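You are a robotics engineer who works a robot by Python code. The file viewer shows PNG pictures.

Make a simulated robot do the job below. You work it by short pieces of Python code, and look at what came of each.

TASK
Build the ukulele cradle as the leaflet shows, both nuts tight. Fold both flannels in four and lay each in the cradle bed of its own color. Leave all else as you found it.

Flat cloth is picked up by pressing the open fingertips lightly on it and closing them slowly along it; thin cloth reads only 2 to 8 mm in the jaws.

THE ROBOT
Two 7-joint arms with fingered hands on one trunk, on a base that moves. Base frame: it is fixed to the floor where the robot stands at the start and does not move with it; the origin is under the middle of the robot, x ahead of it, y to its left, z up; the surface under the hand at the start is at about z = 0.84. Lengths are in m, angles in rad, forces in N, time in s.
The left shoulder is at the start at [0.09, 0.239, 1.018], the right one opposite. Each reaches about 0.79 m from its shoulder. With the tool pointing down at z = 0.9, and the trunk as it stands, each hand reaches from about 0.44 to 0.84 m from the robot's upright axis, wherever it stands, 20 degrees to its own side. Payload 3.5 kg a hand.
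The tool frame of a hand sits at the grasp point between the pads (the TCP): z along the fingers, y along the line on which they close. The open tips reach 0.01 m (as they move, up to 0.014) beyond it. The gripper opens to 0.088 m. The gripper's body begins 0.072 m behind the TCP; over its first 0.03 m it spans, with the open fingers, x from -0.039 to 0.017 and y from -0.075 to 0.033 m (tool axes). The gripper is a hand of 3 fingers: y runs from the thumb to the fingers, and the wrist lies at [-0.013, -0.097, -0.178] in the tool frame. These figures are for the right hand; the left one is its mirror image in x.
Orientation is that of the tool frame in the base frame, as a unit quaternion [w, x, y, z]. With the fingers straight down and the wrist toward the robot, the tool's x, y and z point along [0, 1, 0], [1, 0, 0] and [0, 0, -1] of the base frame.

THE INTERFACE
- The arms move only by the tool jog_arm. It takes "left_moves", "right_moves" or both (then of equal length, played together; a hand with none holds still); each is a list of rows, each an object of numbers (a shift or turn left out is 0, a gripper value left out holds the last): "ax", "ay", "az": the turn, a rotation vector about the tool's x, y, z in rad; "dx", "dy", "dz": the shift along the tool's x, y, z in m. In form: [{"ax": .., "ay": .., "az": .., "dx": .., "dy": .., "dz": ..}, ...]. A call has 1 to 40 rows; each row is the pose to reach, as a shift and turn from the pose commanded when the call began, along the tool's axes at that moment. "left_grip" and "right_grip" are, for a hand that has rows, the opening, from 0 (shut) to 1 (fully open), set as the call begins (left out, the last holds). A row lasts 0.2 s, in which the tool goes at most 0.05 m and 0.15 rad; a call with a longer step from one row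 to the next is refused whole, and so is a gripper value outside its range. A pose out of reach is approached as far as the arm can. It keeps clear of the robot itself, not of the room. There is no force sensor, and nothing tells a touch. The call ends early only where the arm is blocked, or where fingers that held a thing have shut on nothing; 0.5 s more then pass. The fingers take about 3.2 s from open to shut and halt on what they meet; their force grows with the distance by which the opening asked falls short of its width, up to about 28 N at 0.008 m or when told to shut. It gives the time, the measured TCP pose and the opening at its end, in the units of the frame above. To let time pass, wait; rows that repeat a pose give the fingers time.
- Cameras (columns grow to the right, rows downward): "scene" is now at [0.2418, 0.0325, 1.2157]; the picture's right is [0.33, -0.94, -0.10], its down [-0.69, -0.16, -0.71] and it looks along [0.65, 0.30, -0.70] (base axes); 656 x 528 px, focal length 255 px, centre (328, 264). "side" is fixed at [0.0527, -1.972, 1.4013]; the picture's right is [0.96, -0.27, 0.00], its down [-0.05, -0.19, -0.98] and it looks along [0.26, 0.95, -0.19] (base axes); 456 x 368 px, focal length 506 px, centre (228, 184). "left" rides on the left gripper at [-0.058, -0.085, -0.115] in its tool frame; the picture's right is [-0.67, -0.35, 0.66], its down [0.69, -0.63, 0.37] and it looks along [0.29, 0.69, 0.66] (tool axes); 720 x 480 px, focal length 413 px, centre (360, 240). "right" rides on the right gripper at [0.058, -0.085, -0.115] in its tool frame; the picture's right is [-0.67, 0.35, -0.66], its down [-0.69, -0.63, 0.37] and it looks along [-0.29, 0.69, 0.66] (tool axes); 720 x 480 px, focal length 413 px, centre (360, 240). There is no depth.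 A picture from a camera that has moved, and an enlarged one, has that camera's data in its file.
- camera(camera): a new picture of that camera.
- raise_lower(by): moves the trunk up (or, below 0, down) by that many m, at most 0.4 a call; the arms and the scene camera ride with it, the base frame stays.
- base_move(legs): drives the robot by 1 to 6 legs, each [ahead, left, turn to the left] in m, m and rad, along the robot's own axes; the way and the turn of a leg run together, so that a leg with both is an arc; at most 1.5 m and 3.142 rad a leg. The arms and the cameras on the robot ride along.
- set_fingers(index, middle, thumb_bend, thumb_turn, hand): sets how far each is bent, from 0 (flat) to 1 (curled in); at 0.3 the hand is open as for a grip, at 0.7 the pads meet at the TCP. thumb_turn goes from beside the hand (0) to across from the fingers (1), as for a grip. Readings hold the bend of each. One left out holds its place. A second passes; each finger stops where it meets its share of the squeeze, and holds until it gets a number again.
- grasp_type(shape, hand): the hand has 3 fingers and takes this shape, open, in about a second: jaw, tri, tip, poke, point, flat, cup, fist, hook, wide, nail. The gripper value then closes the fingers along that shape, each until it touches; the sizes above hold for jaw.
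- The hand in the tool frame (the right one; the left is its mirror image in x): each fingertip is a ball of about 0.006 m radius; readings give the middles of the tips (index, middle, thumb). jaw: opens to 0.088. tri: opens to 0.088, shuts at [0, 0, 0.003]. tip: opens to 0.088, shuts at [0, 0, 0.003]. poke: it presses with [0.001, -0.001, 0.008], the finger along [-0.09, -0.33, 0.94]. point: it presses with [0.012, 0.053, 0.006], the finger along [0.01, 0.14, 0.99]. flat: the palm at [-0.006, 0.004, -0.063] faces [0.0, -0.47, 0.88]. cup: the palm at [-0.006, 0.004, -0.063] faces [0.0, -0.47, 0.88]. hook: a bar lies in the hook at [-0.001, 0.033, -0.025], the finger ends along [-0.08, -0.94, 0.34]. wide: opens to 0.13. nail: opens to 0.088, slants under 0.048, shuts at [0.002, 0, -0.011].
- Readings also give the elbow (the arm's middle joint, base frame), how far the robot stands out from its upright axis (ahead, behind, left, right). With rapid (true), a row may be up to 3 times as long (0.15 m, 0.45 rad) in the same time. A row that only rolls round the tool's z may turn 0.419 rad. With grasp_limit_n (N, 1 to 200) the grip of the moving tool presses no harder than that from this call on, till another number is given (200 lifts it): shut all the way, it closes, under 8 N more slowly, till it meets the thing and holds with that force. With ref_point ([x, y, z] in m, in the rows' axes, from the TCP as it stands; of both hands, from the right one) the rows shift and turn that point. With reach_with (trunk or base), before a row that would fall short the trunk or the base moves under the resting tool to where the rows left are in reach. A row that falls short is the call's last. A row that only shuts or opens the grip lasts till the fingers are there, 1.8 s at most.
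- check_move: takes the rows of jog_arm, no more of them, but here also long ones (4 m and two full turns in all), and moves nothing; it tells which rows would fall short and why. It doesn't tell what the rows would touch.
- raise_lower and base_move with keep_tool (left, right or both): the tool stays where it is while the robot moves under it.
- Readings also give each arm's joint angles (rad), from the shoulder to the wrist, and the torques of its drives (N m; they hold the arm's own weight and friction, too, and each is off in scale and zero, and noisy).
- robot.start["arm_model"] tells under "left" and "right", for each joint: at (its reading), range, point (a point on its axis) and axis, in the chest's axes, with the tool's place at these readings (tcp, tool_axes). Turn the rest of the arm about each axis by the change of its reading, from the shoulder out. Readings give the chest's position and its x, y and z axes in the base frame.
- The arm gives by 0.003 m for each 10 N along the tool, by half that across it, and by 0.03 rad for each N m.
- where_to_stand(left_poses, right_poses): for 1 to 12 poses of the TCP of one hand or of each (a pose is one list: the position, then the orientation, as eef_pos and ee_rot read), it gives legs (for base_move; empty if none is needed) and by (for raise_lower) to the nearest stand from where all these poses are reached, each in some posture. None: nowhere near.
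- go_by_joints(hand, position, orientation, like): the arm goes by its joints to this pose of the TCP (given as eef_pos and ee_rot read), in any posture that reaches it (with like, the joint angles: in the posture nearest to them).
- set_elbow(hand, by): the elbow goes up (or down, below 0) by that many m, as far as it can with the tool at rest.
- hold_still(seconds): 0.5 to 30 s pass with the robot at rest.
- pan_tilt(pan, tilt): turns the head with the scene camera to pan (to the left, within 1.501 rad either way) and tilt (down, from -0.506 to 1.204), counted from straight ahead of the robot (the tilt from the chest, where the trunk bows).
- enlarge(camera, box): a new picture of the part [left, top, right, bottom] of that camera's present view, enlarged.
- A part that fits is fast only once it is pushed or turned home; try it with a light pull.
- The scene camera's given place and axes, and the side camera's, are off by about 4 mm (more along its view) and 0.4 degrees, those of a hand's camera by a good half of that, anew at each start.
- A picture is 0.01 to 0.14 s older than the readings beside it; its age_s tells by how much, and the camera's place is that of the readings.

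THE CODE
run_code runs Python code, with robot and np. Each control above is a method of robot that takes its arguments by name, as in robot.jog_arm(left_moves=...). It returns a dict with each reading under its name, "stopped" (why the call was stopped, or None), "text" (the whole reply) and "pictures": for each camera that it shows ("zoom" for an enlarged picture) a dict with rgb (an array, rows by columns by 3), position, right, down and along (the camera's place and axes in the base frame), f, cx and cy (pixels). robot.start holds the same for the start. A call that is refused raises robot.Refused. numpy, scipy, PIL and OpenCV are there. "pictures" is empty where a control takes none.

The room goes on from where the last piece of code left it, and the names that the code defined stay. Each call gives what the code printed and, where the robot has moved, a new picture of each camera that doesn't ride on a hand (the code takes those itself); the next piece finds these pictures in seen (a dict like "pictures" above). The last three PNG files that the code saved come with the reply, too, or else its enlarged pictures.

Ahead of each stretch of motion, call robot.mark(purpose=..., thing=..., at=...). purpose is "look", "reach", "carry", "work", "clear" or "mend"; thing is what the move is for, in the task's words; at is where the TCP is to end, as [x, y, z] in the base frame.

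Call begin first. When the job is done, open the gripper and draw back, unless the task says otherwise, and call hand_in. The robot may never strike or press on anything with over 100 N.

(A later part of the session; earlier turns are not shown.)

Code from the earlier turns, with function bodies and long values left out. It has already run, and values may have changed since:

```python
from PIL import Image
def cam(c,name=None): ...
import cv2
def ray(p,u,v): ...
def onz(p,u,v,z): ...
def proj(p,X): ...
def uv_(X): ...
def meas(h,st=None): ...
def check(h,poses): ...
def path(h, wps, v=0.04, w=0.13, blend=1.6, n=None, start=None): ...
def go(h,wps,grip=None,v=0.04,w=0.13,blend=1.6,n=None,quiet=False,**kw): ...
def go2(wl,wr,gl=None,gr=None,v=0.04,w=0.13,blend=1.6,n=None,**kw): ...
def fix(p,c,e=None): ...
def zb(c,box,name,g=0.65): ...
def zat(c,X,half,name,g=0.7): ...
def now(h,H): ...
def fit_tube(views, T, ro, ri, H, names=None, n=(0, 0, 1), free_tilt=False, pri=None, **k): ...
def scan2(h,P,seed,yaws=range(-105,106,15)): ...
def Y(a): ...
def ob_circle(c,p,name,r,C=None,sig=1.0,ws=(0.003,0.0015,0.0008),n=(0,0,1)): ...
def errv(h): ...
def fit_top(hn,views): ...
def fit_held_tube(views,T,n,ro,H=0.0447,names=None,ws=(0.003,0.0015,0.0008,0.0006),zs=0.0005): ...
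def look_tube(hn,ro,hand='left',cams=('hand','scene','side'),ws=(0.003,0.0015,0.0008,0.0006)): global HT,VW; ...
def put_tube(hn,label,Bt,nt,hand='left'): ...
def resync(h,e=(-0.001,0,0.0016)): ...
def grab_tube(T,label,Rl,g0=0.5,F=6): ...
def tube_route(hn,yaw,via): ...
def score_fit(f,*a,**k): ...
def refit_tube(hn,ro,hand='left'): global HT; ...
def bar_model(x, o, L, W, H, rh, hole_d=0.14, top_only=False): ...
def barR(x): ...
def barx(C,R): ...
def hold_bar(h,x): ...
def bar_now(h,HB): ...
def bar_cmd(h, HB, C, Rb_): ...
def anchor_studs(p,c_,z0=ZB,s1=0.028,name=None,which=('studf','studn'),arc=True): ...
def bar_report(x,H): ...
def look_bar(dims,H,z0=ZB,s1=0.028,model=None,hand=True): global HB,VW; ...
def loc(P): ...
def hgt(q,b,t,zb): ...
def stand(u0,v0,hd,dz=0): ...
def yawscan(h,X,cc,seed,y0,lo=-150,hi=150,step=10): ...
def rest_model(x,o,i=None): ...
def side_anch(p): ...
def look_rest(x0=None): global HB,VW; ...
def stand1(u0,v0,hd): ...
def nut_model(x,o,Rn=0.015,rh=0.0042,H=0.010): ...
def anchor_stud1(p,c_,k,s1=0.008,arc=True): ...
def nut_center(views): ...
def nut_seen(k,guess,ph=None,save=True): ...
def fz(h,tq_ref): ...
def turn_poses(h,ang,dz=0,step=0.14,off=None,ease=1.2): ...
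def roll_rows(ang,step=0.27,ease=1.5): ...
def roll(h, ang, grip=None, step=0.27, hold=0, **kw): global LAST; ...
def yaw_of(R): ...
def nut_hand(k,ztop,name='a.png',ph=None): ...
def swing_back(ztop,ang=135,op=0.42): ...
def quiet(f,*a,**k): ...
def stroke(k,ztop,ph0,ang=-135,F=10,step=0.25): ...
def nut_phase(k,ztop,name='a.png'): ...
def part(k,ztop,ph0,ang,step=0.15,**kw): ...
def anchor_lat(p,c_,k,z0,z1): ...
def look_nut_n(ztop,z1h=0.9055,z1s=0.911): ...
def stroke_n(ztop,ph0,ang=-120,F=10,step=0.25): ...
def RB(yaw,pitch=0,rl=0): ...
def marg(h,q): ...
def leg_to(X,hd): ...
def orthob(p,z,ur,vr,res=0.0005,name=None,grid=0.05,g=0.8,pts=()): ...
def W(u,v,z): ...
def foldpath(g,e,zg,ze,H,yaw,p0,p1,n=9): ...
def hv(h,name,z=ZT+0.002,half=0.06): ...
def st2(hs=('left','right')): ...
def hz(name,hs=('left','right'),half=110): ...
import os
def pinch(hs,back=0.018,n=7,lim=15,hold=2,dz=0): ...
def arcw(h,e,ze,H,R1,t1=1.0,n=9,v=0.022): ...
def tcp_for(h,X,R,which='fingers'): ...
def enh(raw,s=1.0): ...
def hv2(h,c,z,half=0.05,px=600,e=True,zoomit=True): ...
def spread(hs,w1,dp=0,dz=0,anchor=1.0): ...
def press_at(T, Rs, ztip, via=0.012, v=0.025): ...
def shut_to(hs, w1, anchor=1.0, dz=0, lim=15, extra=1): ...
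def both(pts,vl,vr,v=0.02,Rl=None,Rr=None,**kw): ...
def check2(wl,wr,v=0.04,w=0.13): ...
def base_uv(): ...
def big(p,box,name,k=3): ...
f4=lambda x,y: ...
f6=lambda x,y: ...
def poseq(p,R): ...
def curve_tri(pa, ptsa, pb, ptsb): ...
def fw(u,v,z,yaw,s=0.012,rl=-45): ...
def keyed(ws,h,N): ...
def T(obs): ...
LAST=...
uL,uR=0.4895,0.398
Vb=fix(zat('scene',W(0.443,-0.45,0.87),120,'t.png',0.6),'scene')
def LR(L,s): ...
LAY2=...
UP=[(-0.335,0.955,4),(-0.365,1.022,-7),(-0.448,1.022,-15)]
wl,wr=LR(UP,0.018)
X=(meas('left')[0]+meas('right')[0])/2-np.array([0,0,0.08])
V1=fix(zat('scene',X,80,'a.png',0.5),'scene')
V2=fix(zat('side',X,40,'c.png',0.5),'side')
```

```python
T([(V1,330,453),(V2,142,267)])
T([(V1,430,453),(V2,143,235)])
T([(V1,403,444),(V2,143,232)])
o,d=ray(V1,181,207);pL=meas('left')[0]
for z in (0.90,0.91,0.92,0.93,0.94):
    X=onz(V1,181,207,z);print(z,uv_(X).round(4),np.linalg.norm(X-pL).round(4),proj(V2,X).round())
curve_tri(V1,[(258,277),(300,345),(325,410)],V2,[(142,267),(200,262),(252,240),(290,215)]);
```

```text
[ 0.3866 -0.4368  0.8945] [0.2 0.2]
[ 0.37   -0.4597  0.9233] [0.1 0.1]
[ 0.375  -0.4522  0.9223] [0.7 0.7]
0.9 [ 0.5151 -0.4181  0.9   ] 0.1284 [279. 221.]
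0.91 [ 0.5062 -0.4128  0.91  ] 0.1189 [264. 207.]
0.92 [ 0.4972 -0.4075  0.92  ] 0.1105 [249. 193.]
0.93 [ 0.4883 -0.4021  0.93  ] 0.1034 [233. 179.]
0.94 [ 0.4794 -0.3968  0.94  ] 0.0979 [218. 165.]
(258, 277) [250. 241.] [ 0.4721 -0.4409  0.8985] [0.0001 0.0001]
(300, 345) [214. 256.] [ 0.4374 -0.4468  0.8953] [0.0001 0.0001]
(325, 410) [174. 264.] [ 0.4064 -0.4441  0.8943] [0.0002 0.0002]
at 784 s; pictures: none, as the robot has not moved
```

```python
LAY2=[(-0.444,1.001,-15),(-0.42,0.984,-15),(-0.345,0.962,-15),(-0.29,0.927,-15),(-0.244,0.892,-15)]
wl,wr=LR(LAY2,0.014)
c=check2(wl,wr);print(c)
if 'every row is in reach' in c and 'short' not in c:
    robot.mark(purpose="carry",thing="blue flannel",at=wr[-1][0].tolist())
    go2(wl,wr,v=0.014,quiet=True)
    st2(['left','right'])
    X=W(0.443,-0.287,0.88)
    V1=fix(zat('scene',X,80,'t.png',0.5),'scene');os.remove('t.png');V2=fix(zat('side',X,40,'c.png',0.5),'side');hz('b.png',half=240)
    orthob(V1,0.872,(0.34,0.55),(-0.39,-0.18),0.0003,'a.png',0.02,0.6);
```

```text
every row is in reach
left fingertips at the last pose, as now bent (base frame): [[0.541, -0.056, 0.89], [0.556, -0.051, 0.89], [0.541, -0.043, 0.888]]
right fingertips at the last pose, as now bent (base frame): [[0.455, -0.085, 0.889], [0.468, -0.078, 0.887], [0.465, -0.093, 0.892]]
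left [ 0.4889 -0.2449  0.892 ] err [-0.2 -1.   0. ] w 0.0024 tq [14.25, 3.31, 5.82, 1.28, 0.15, 0.37, -0.01] tips [[0.4828, -0.2494, 0.8901], [0.4991, -0.251, 0.8909], [0.4877, -0.237, 0.888]]
right [ 0.3988 -0.2449  0.8922] err [ 1.1 -0.6  0.2] w 0.0 tq [10.6, 2.23, 5.23, 0.13, 0.23, 0.1, 0.02] tips [[0.3923, -0.2445, 0.8885], [0.4074, -0.2444, 0.8868], [0.3985, -0.2557, 0.8921]]
at 789 s; pictures: scene, side, c.png, b.png, a.png
```

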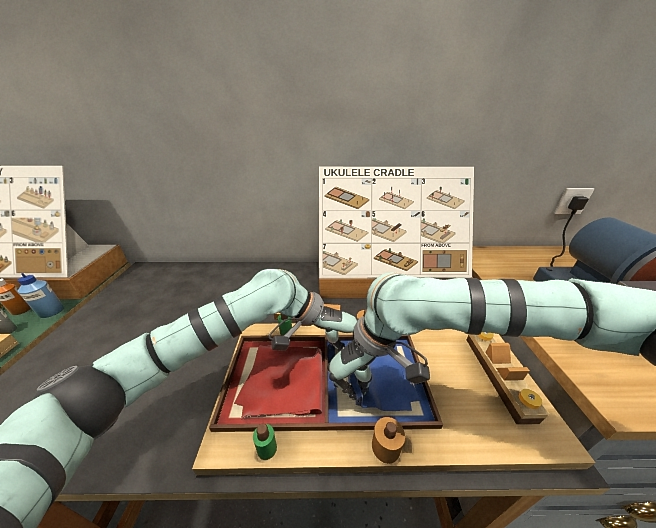

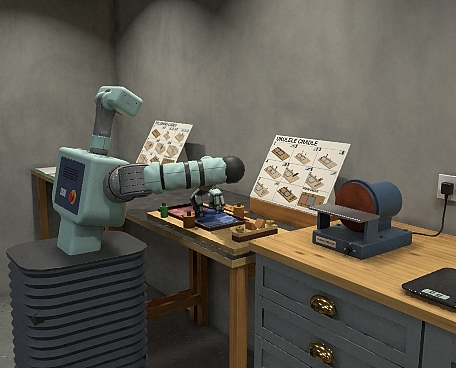

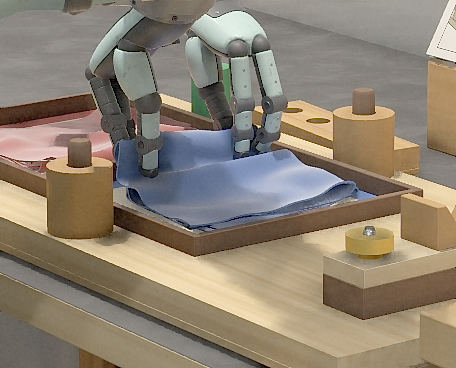

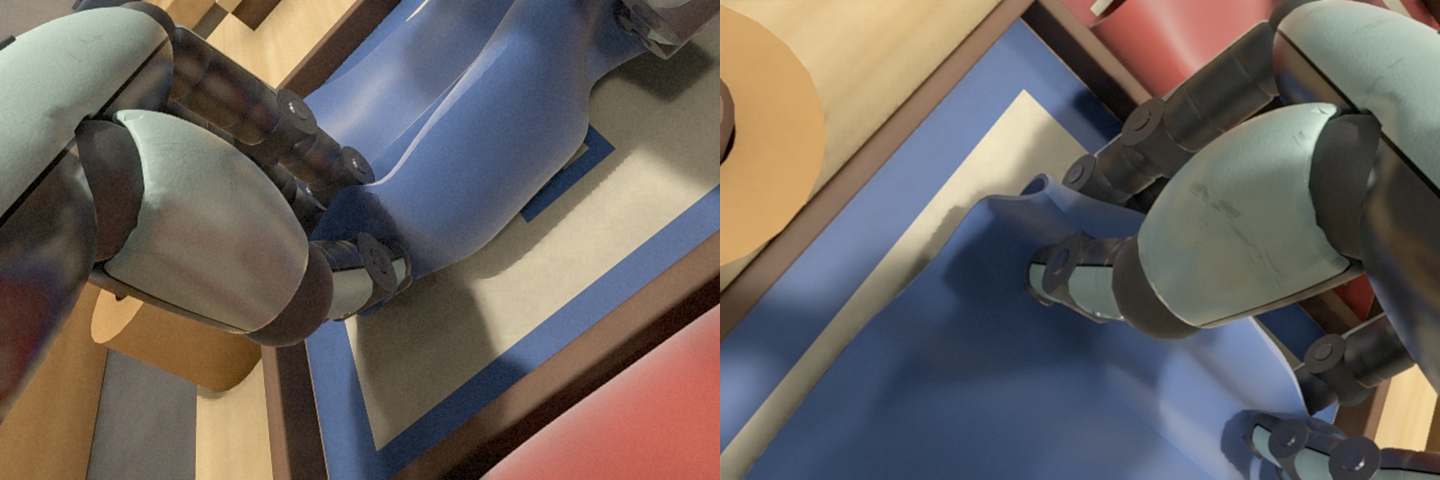

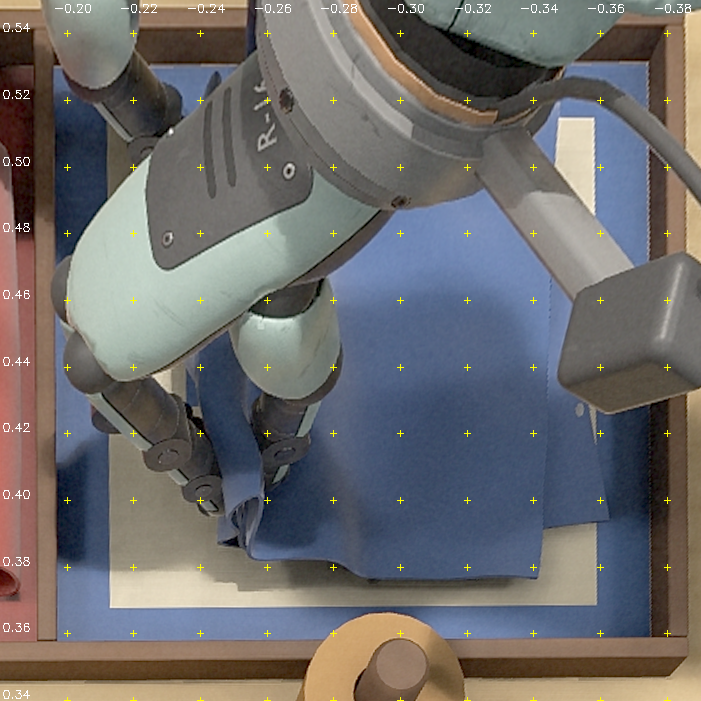

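```python
REL=[(-0.232,0.895,-6,0.004),(-0.211,0.898,-2,0.008),(-0.209,0.945,0,0.025)]
wl=[(W(uL,v,z),RB(-90,1-p),s) for v,z,p,s in REL];wr=[(W(uR,v,z),RB(90,1+p),s) for v,z,p,s in REL]
c=check2(wl,wr);print(c)
if 'every row is in reach' in c and 'short' not in c:
    robot.mark(purpose="clear",thing="blue flannel",at=wr[-1][0].tolist())
    go2(wl,wr,gl=0.26,gr=0.26,quiet=True)
    st2(['left','right']);print(LAST['stopped'])
    X=W(0.443,-0.287,0.88)
    V1=fix(zat('scene',X,80,'a.png',0.5),'scene');V2=fix(zat('side',X,40,'c.png',0.5),'side');hz('b.png',half=300)
```

```text
every row is in reach
left fingertips at the last pose, as now bent (base frame): [[0.528, -0.023, 0.942], [0.543, -0.018, 0.942], [0.528, -0.009, 0.943]]
right fingertips at the last pose, as now bent (base frame): [[0.442, -0.052, 0.942], [0.455, -0.045, 0.94], [0.452, -0.061, 0.942]]
left [ 0.4896 -0.2107  0.9448] err [ 0.7 -1.6 -0.2] w 0.0233 tq [14.33, 3.85, 6.1, 0.37, 0.17, 0.31, -0.03] tips [[0.4846, -0.2291, 0.9422], [0.4983, -0.229, 0.9428], [0.4897, -0.1927, 0.9421]]
right [ 0.3987 -0.2105  0.946 ] err [ 1.2 -1.2  1. ] w 0.0235 tq [10.57, 2.68, 5.25, -0.11, 0.19, 0.17, 0.05] tips [[0.3934, -0.1937, 0.9436], [0.4076, -0.1929, 0.9429], [0.399, -0.2286, 0.9443]]
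None
at 791 s; pictures: scene, side, a.png, c.png, b.png
```

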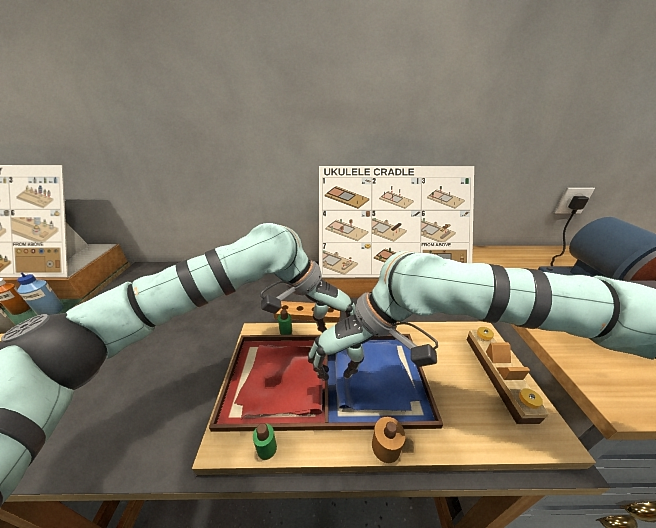

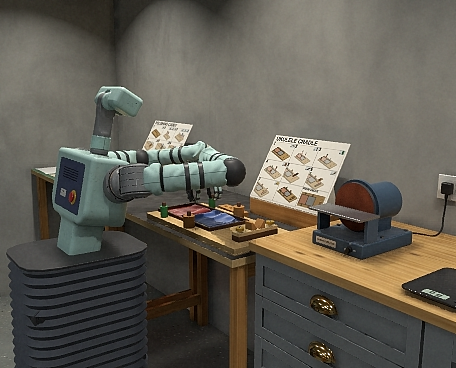

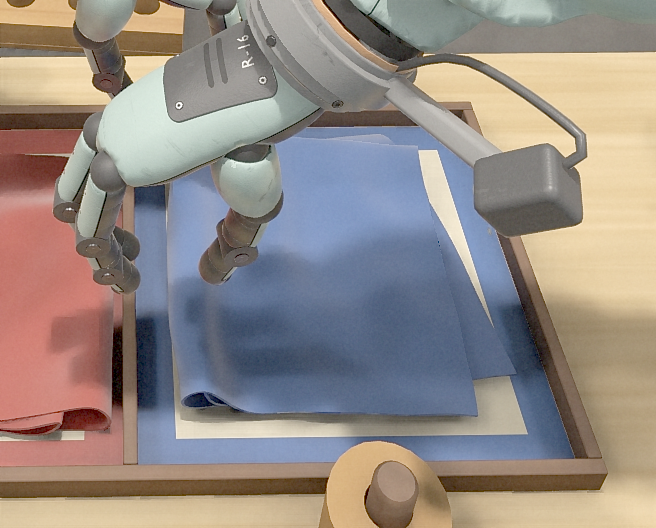

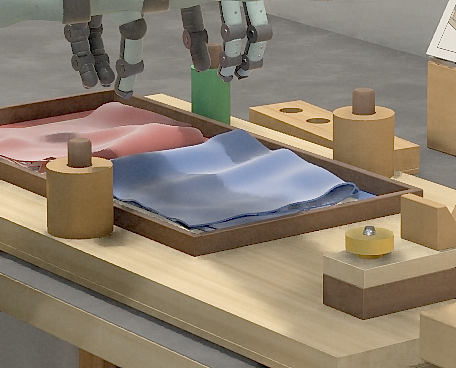

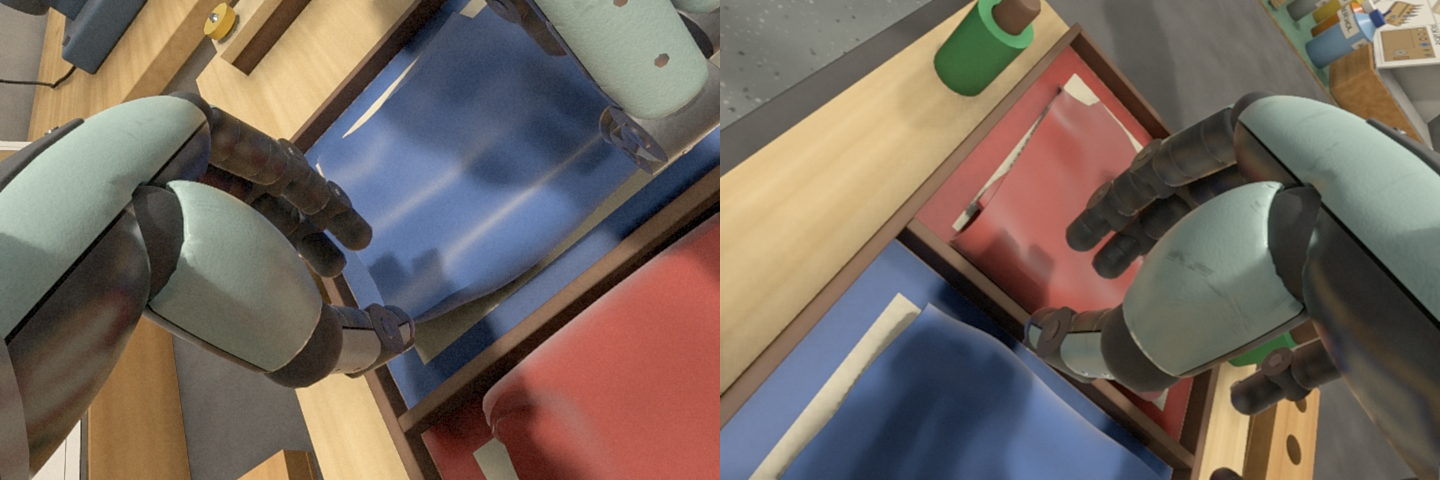

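```python
V2=fix(zat('side',W(0.46,-0.22,0.88),38,'c.png',0.6),'side')
def onu(p,px,u):
    o,d=ray(p,*px);t=(u-uv_(o)[0])/uv_(d)[0];return uv_(o+t*d)
im=np.array(Image.open('c.png').convert('RGB'))
for X in [(0.51,-0.245,0.89),(0.51,-0.245,0.90),(0.51,-0.29,0.89),(0.51,-0.345,0.88),(0.51,-0.215,0.88),(0.50,-0.18,0.885),(0.50,-0.10,0.885),(0.49,-0.14,0.89)]:
    a=proj(V2,W(*X));print(X,a.round());cv2.circle(im,(int(a[0]),int(a[1])),2,(0,255,0),-1)
Image.fromarray(im).resize((912,736),Image.LANCZOS).save('c.png')
V3=fix(zat('left',W(0.50,-0.26,0.88),160,'b.png',0.55),'left')
for X in [(0.50,-0.245,0.89),(0.50,-0.29,0.885),(0.50,-0.215,0.88)]: print(X,proj(V3,W(*X)).round())
```

```text
(0.51, -0.245, 0.89) [312. 167.]
(0.51, -0.245, 0.9) [312. 153.]
(0.51, -0.29, 0.89) [352. 181.]
(0.51, -0.345, 0.88) [403. 212.]
(0.51, -0.215, 0.88) [286. 172.]
(0.5, -0.18, 0.885) [245. 157.]
(0.5, -0.1, 0.885) [181. 135.]
(0.49, -0.14, 0.89) [201. 141.]
(0.5, -0.245, 0.89) [362. 273.]
(0.5, -0.29, 0.885) [302. 156.]
(0.5, -0.215, 0.88) [446. 387.]
at 791 s; pictures: c.png, b.png
```

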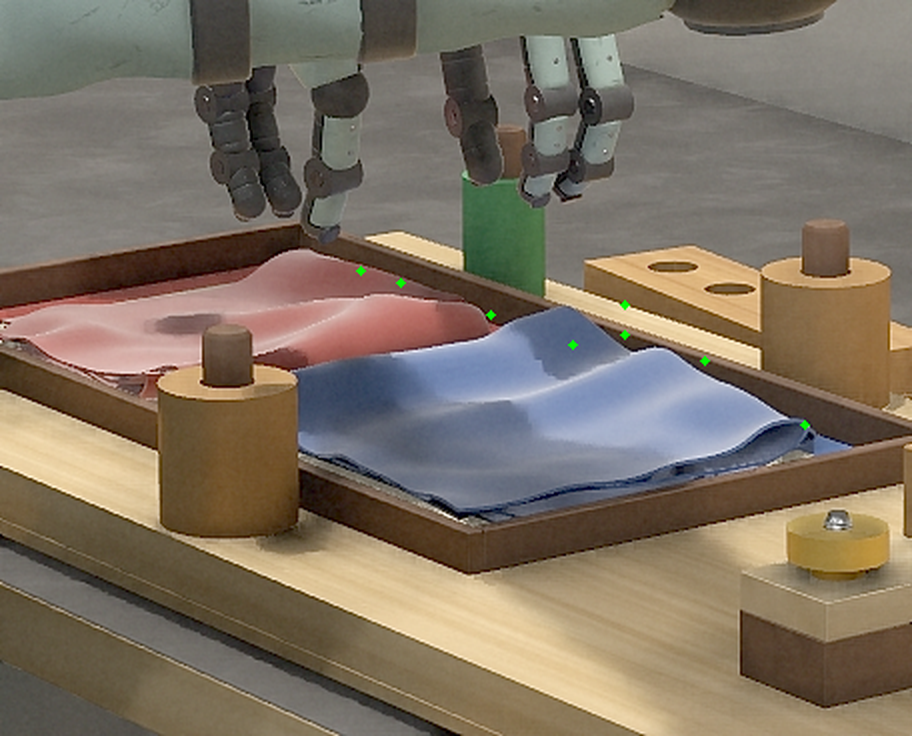

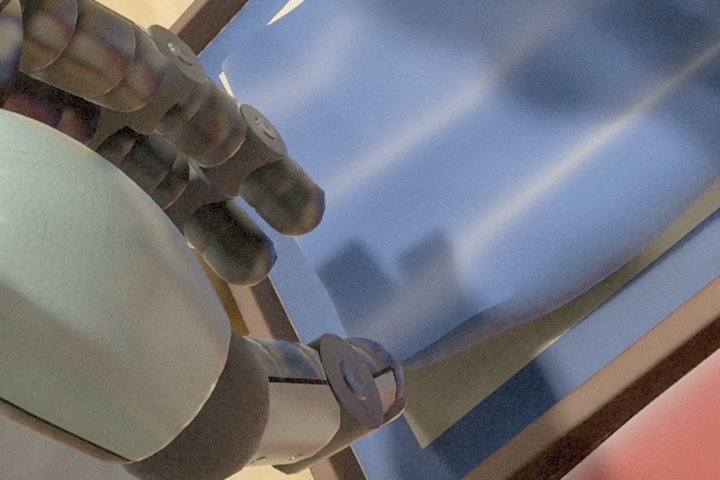

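```python
RL=RB(-90,1)
wl=[(W(0.497,-0.254,0.93),RL,0.015),(W(0.497,-0.254,0.8815),RL,0.01)]
wr=[(W(0.385,-0.26,1.0),RB(88,1),0.03),(W(0.34,-0.40,1.03),RB(70,1),0.03)]
c=check2(wl,wr);print(c)
if 'every row is in reach' in c and 'short' not in c:
    robot.mark(purpose="work",thing="blue flannel",at=wl[-1][0].tolist())
    go2(wl,wr,gl=0.055/0.088,gr=0.7,quiet=True)
    st2(['left','right']);print(LAST['stopped'])
    p=W(0.493,-0.25,0.945)
    robot.mark(purpose="clear",thing="blue flannel",at=p.tolist())
    go('left',[(p,RL)],v=0.02,quiet=True)
    V1=fix(zat('scene',W(0.443,-0.287,0.88),80,'a.png',0.5),'scene');V2=fix(zat('side',W(0.46,-0.22,0.88),38,'c.png',0.6),'side')
```

```text
every row is in reach
left fingertips at the last pose, as now bent (base frame): [[0.558, -0.075, 0.879], [0.571, -0.07, 0.879], [0.549, -0.04, 0.879]]
right fingertips at the last pose, as now bent (base frame): [[0.459, -0.233, 1.027], [0.473, -0.232, 1.027], [0.464, -0.268, 1.027]]
left [ 0.4966 -0.2557  0.8813] err [ 0.3 -1.7 -0.2] w 0.0545 tq [14.06, 4.22, 5.78, 1.12, 0.2, 0.28, -0.03] tips [[0.4922, -0.2887, 0.8786], [0.5052, -0.2899, 0.8782], [0.4964, -0.2215, 0.8785]]
right [ 0.3407 -0.4027  1.0294] err [ 1.7 -2.3 -0.6] w 0.0612 tq [6.12, 2.12, 4.33, -1.3, 0.16, 0.15, 0.02] tips [[0.3488, -0.3676, 1.0269], [0.3614, -0.3707, 1.0274], [0.3279, -0.4388, 1.0264]]
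None
at 796 s; pictures: scene, side, a.png, c.png
```

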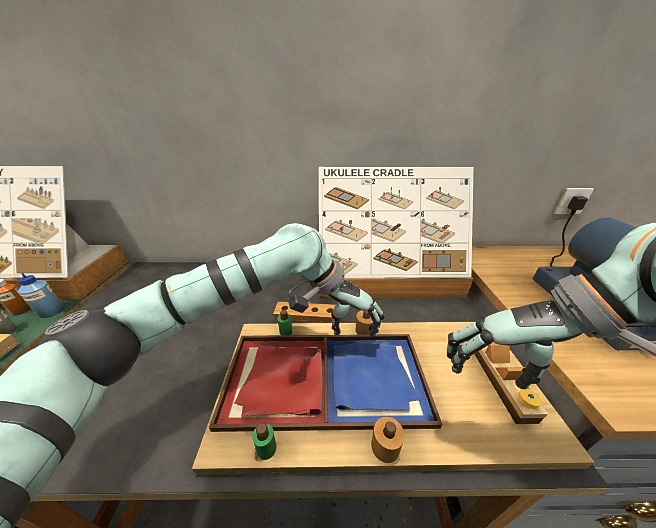

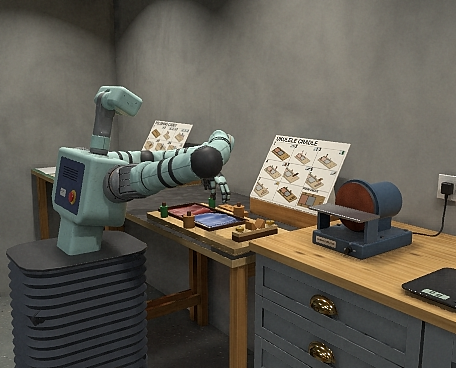

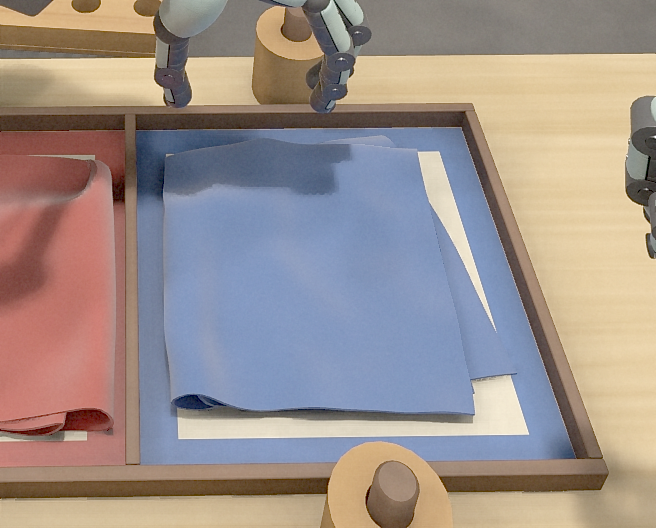

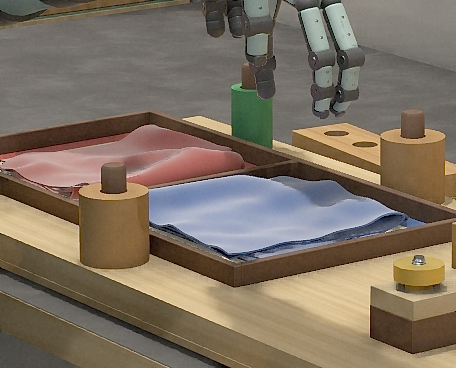

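```python
wl=[(W(0.47,-0.20,1.02),RB(-88,1),0.03),(W(0.37,0.05,1.04),RB(-70,1),0.04)]
print(check('left',path('left',wl,0.04,0.13)))
robot.mark(purpose="clear",thing="blue flannel",at=wl[-1][0].tolist())
go('left',wl,grip=1.0,quiet=True)
st2(['left','right']);print(LAST['stopped'])
V1=fix(zb('scene',[185,290,610,490],'a.png',0.7),'scene')
V2=fix(zb('scene',[314,160,480,284],'b.png',0.9),'scene')
V3=fix(zat('side',W(0.45,-0.27,0.88),76,'c.png',0.7),'side')
```

```text
every row is in reach
left fingertips at the last pose, as now bent (base frame): [[0.345, 0.152, 1.038], [0.356, 0.161, 1.038], [0.304, 0.206, 1.038]]
left [0.37   0.0485 1.0403] err [ 0.5 -1.4  0.3] w 0.0835 tq [7.16, 5.93, 5.44, -2.02, 0.2, 0.36, 0.03] tips [[0.3825, -0.0003, 1.0391], [0.3955, 0.005, 1.0386], [0.3537, 0.0955, 1.0384]]
right [ 0.3408 -0.4018  1.03  ] err [ 1.4 -1.4  0. ] w 0.0612 tq [5.73, 2.24, 4.47, -1.02, 0.17, 0.19, -0.01] tips [[0.3487, -0.3666, 1.0274], [0.3613, -0.3697, 1.0279], [0.328, -0.4378, 1.0271]]
None
at 799 s; pictures: scene, side, a.png, b.png, c.png
```

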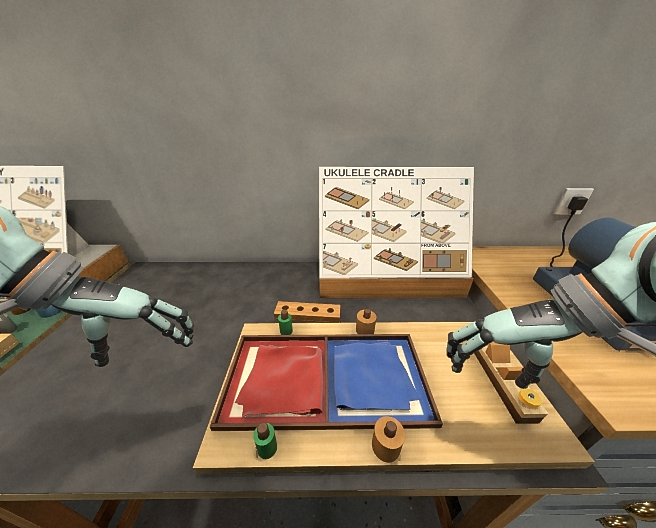

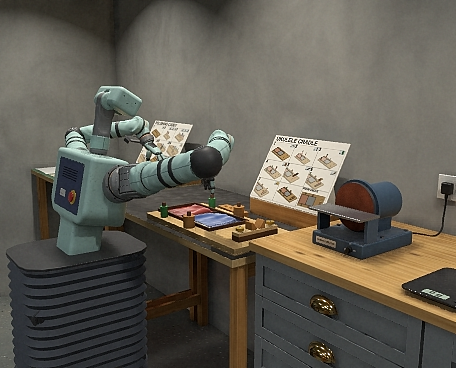

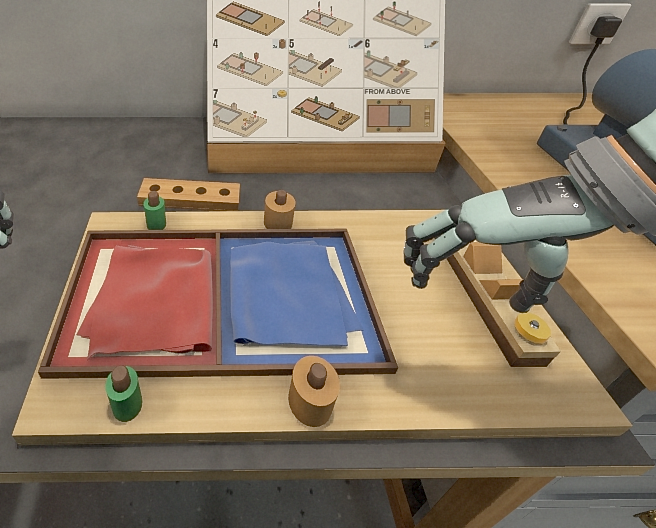

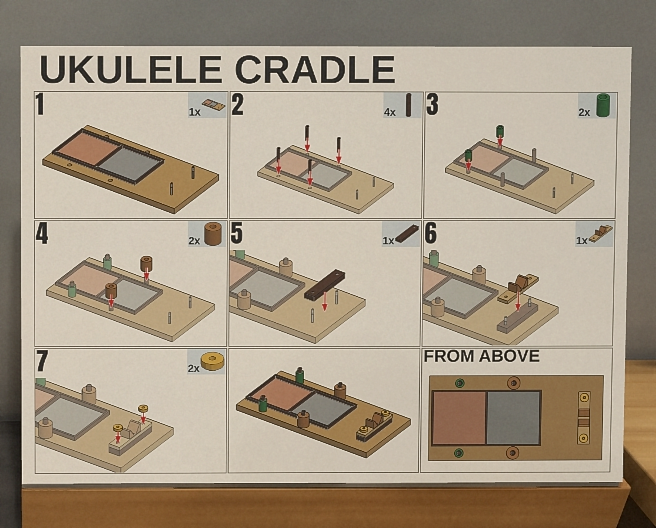

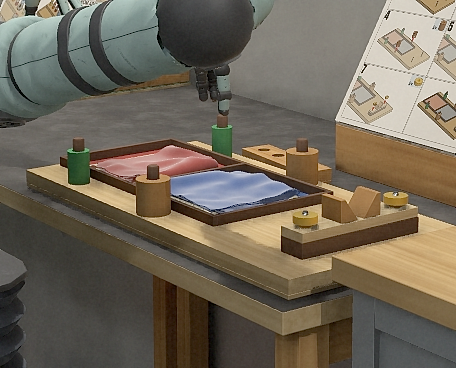

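```python
s0=robot.start['pictures']['side']['rgb'];s1=cam('side')['rgb']
Image.fromarray(np.hstack([s0,s1])).resize((1824,736),Image.LANCZOS).save('c.png')
Vb=fix(zat('scene',W(0.443,-0.195,0.87),125,'t.png',0.6),'scene');os.remove('t.png')
orthob(Vb,0.873,(0.33,0.56),(-0.40,0.01),0.00035,'a.png',0.02,0.6);
zat('side',W(0.45,-0.535,0.90),28,'b.png',0.7);
```

```text
at 799 s; pictures: c.png, a.png, b.png
```

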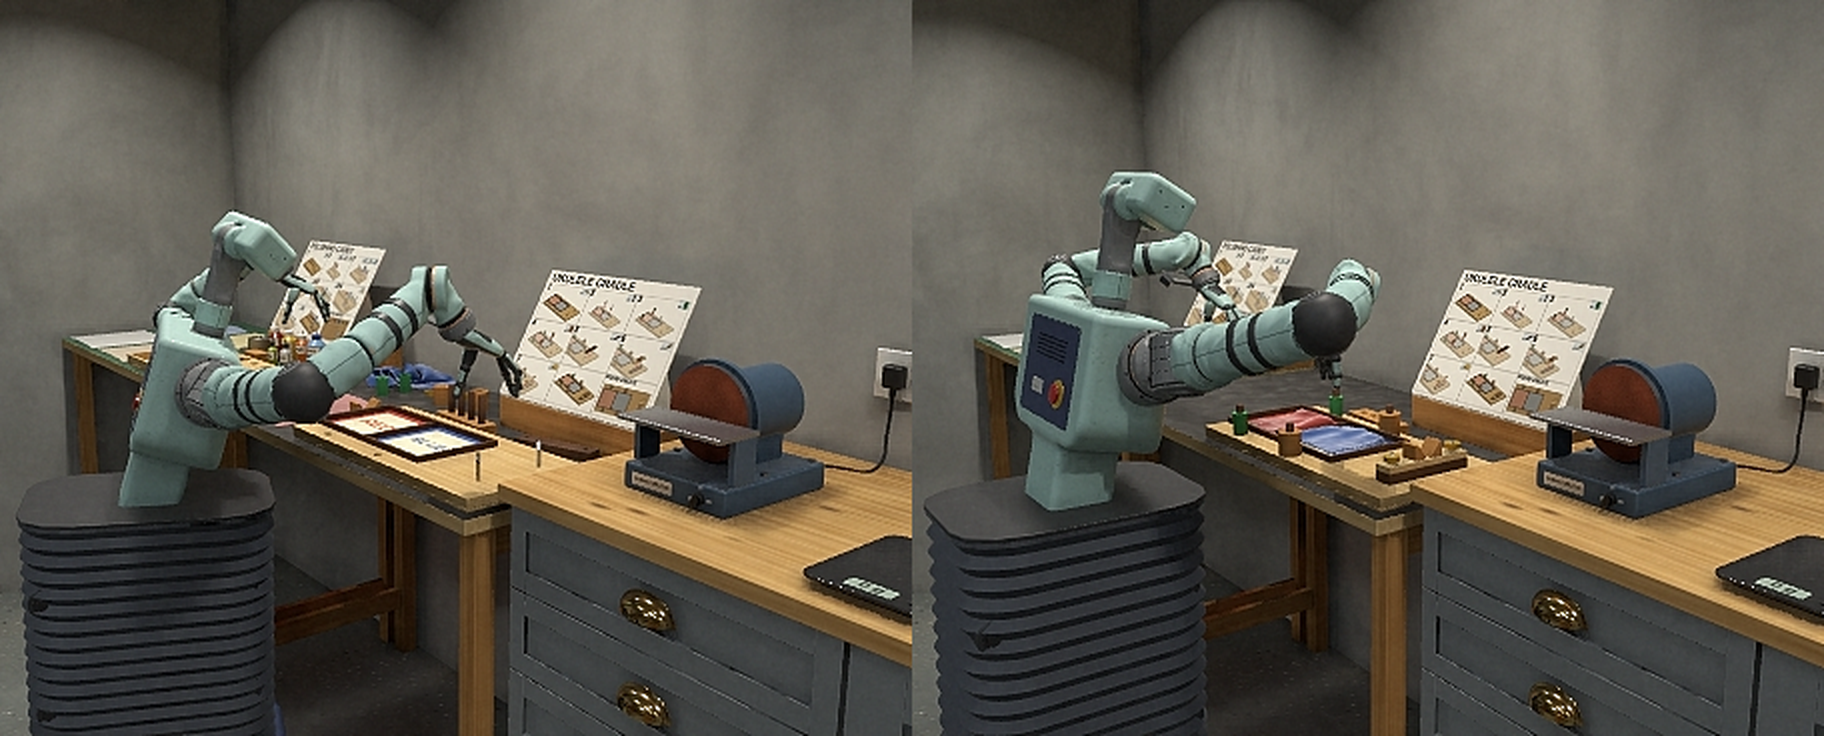

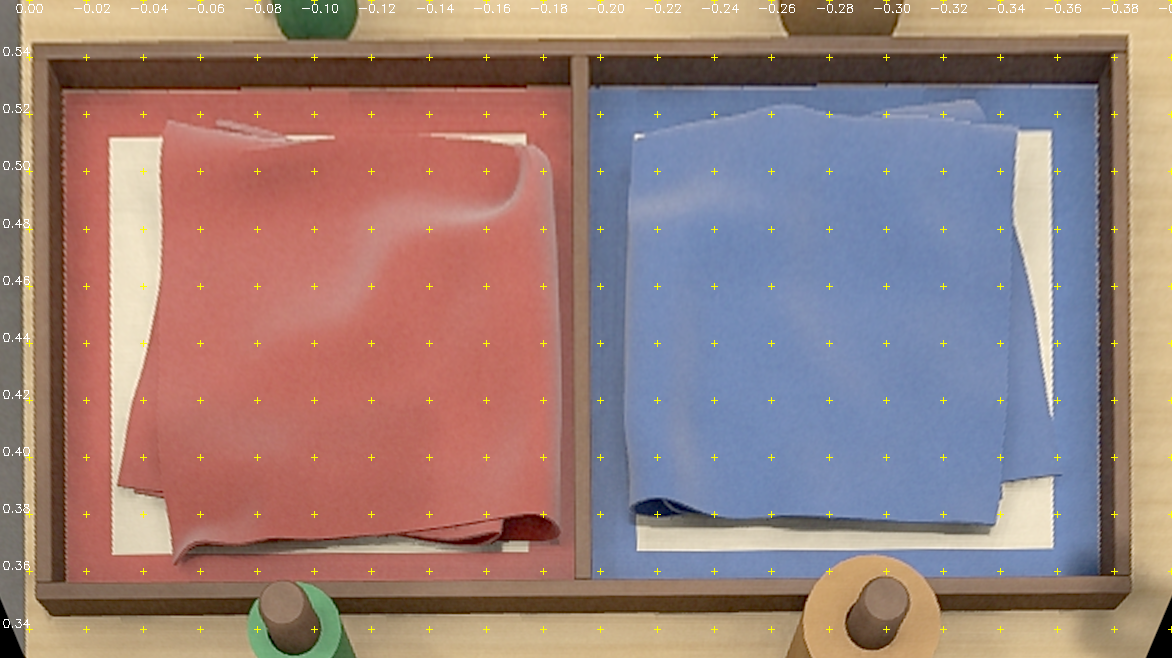

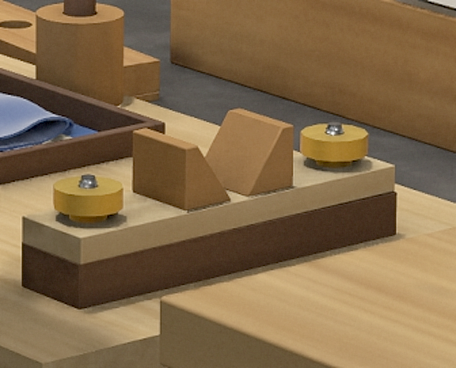

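Request:
hand_in()

```text
Handed in.
```

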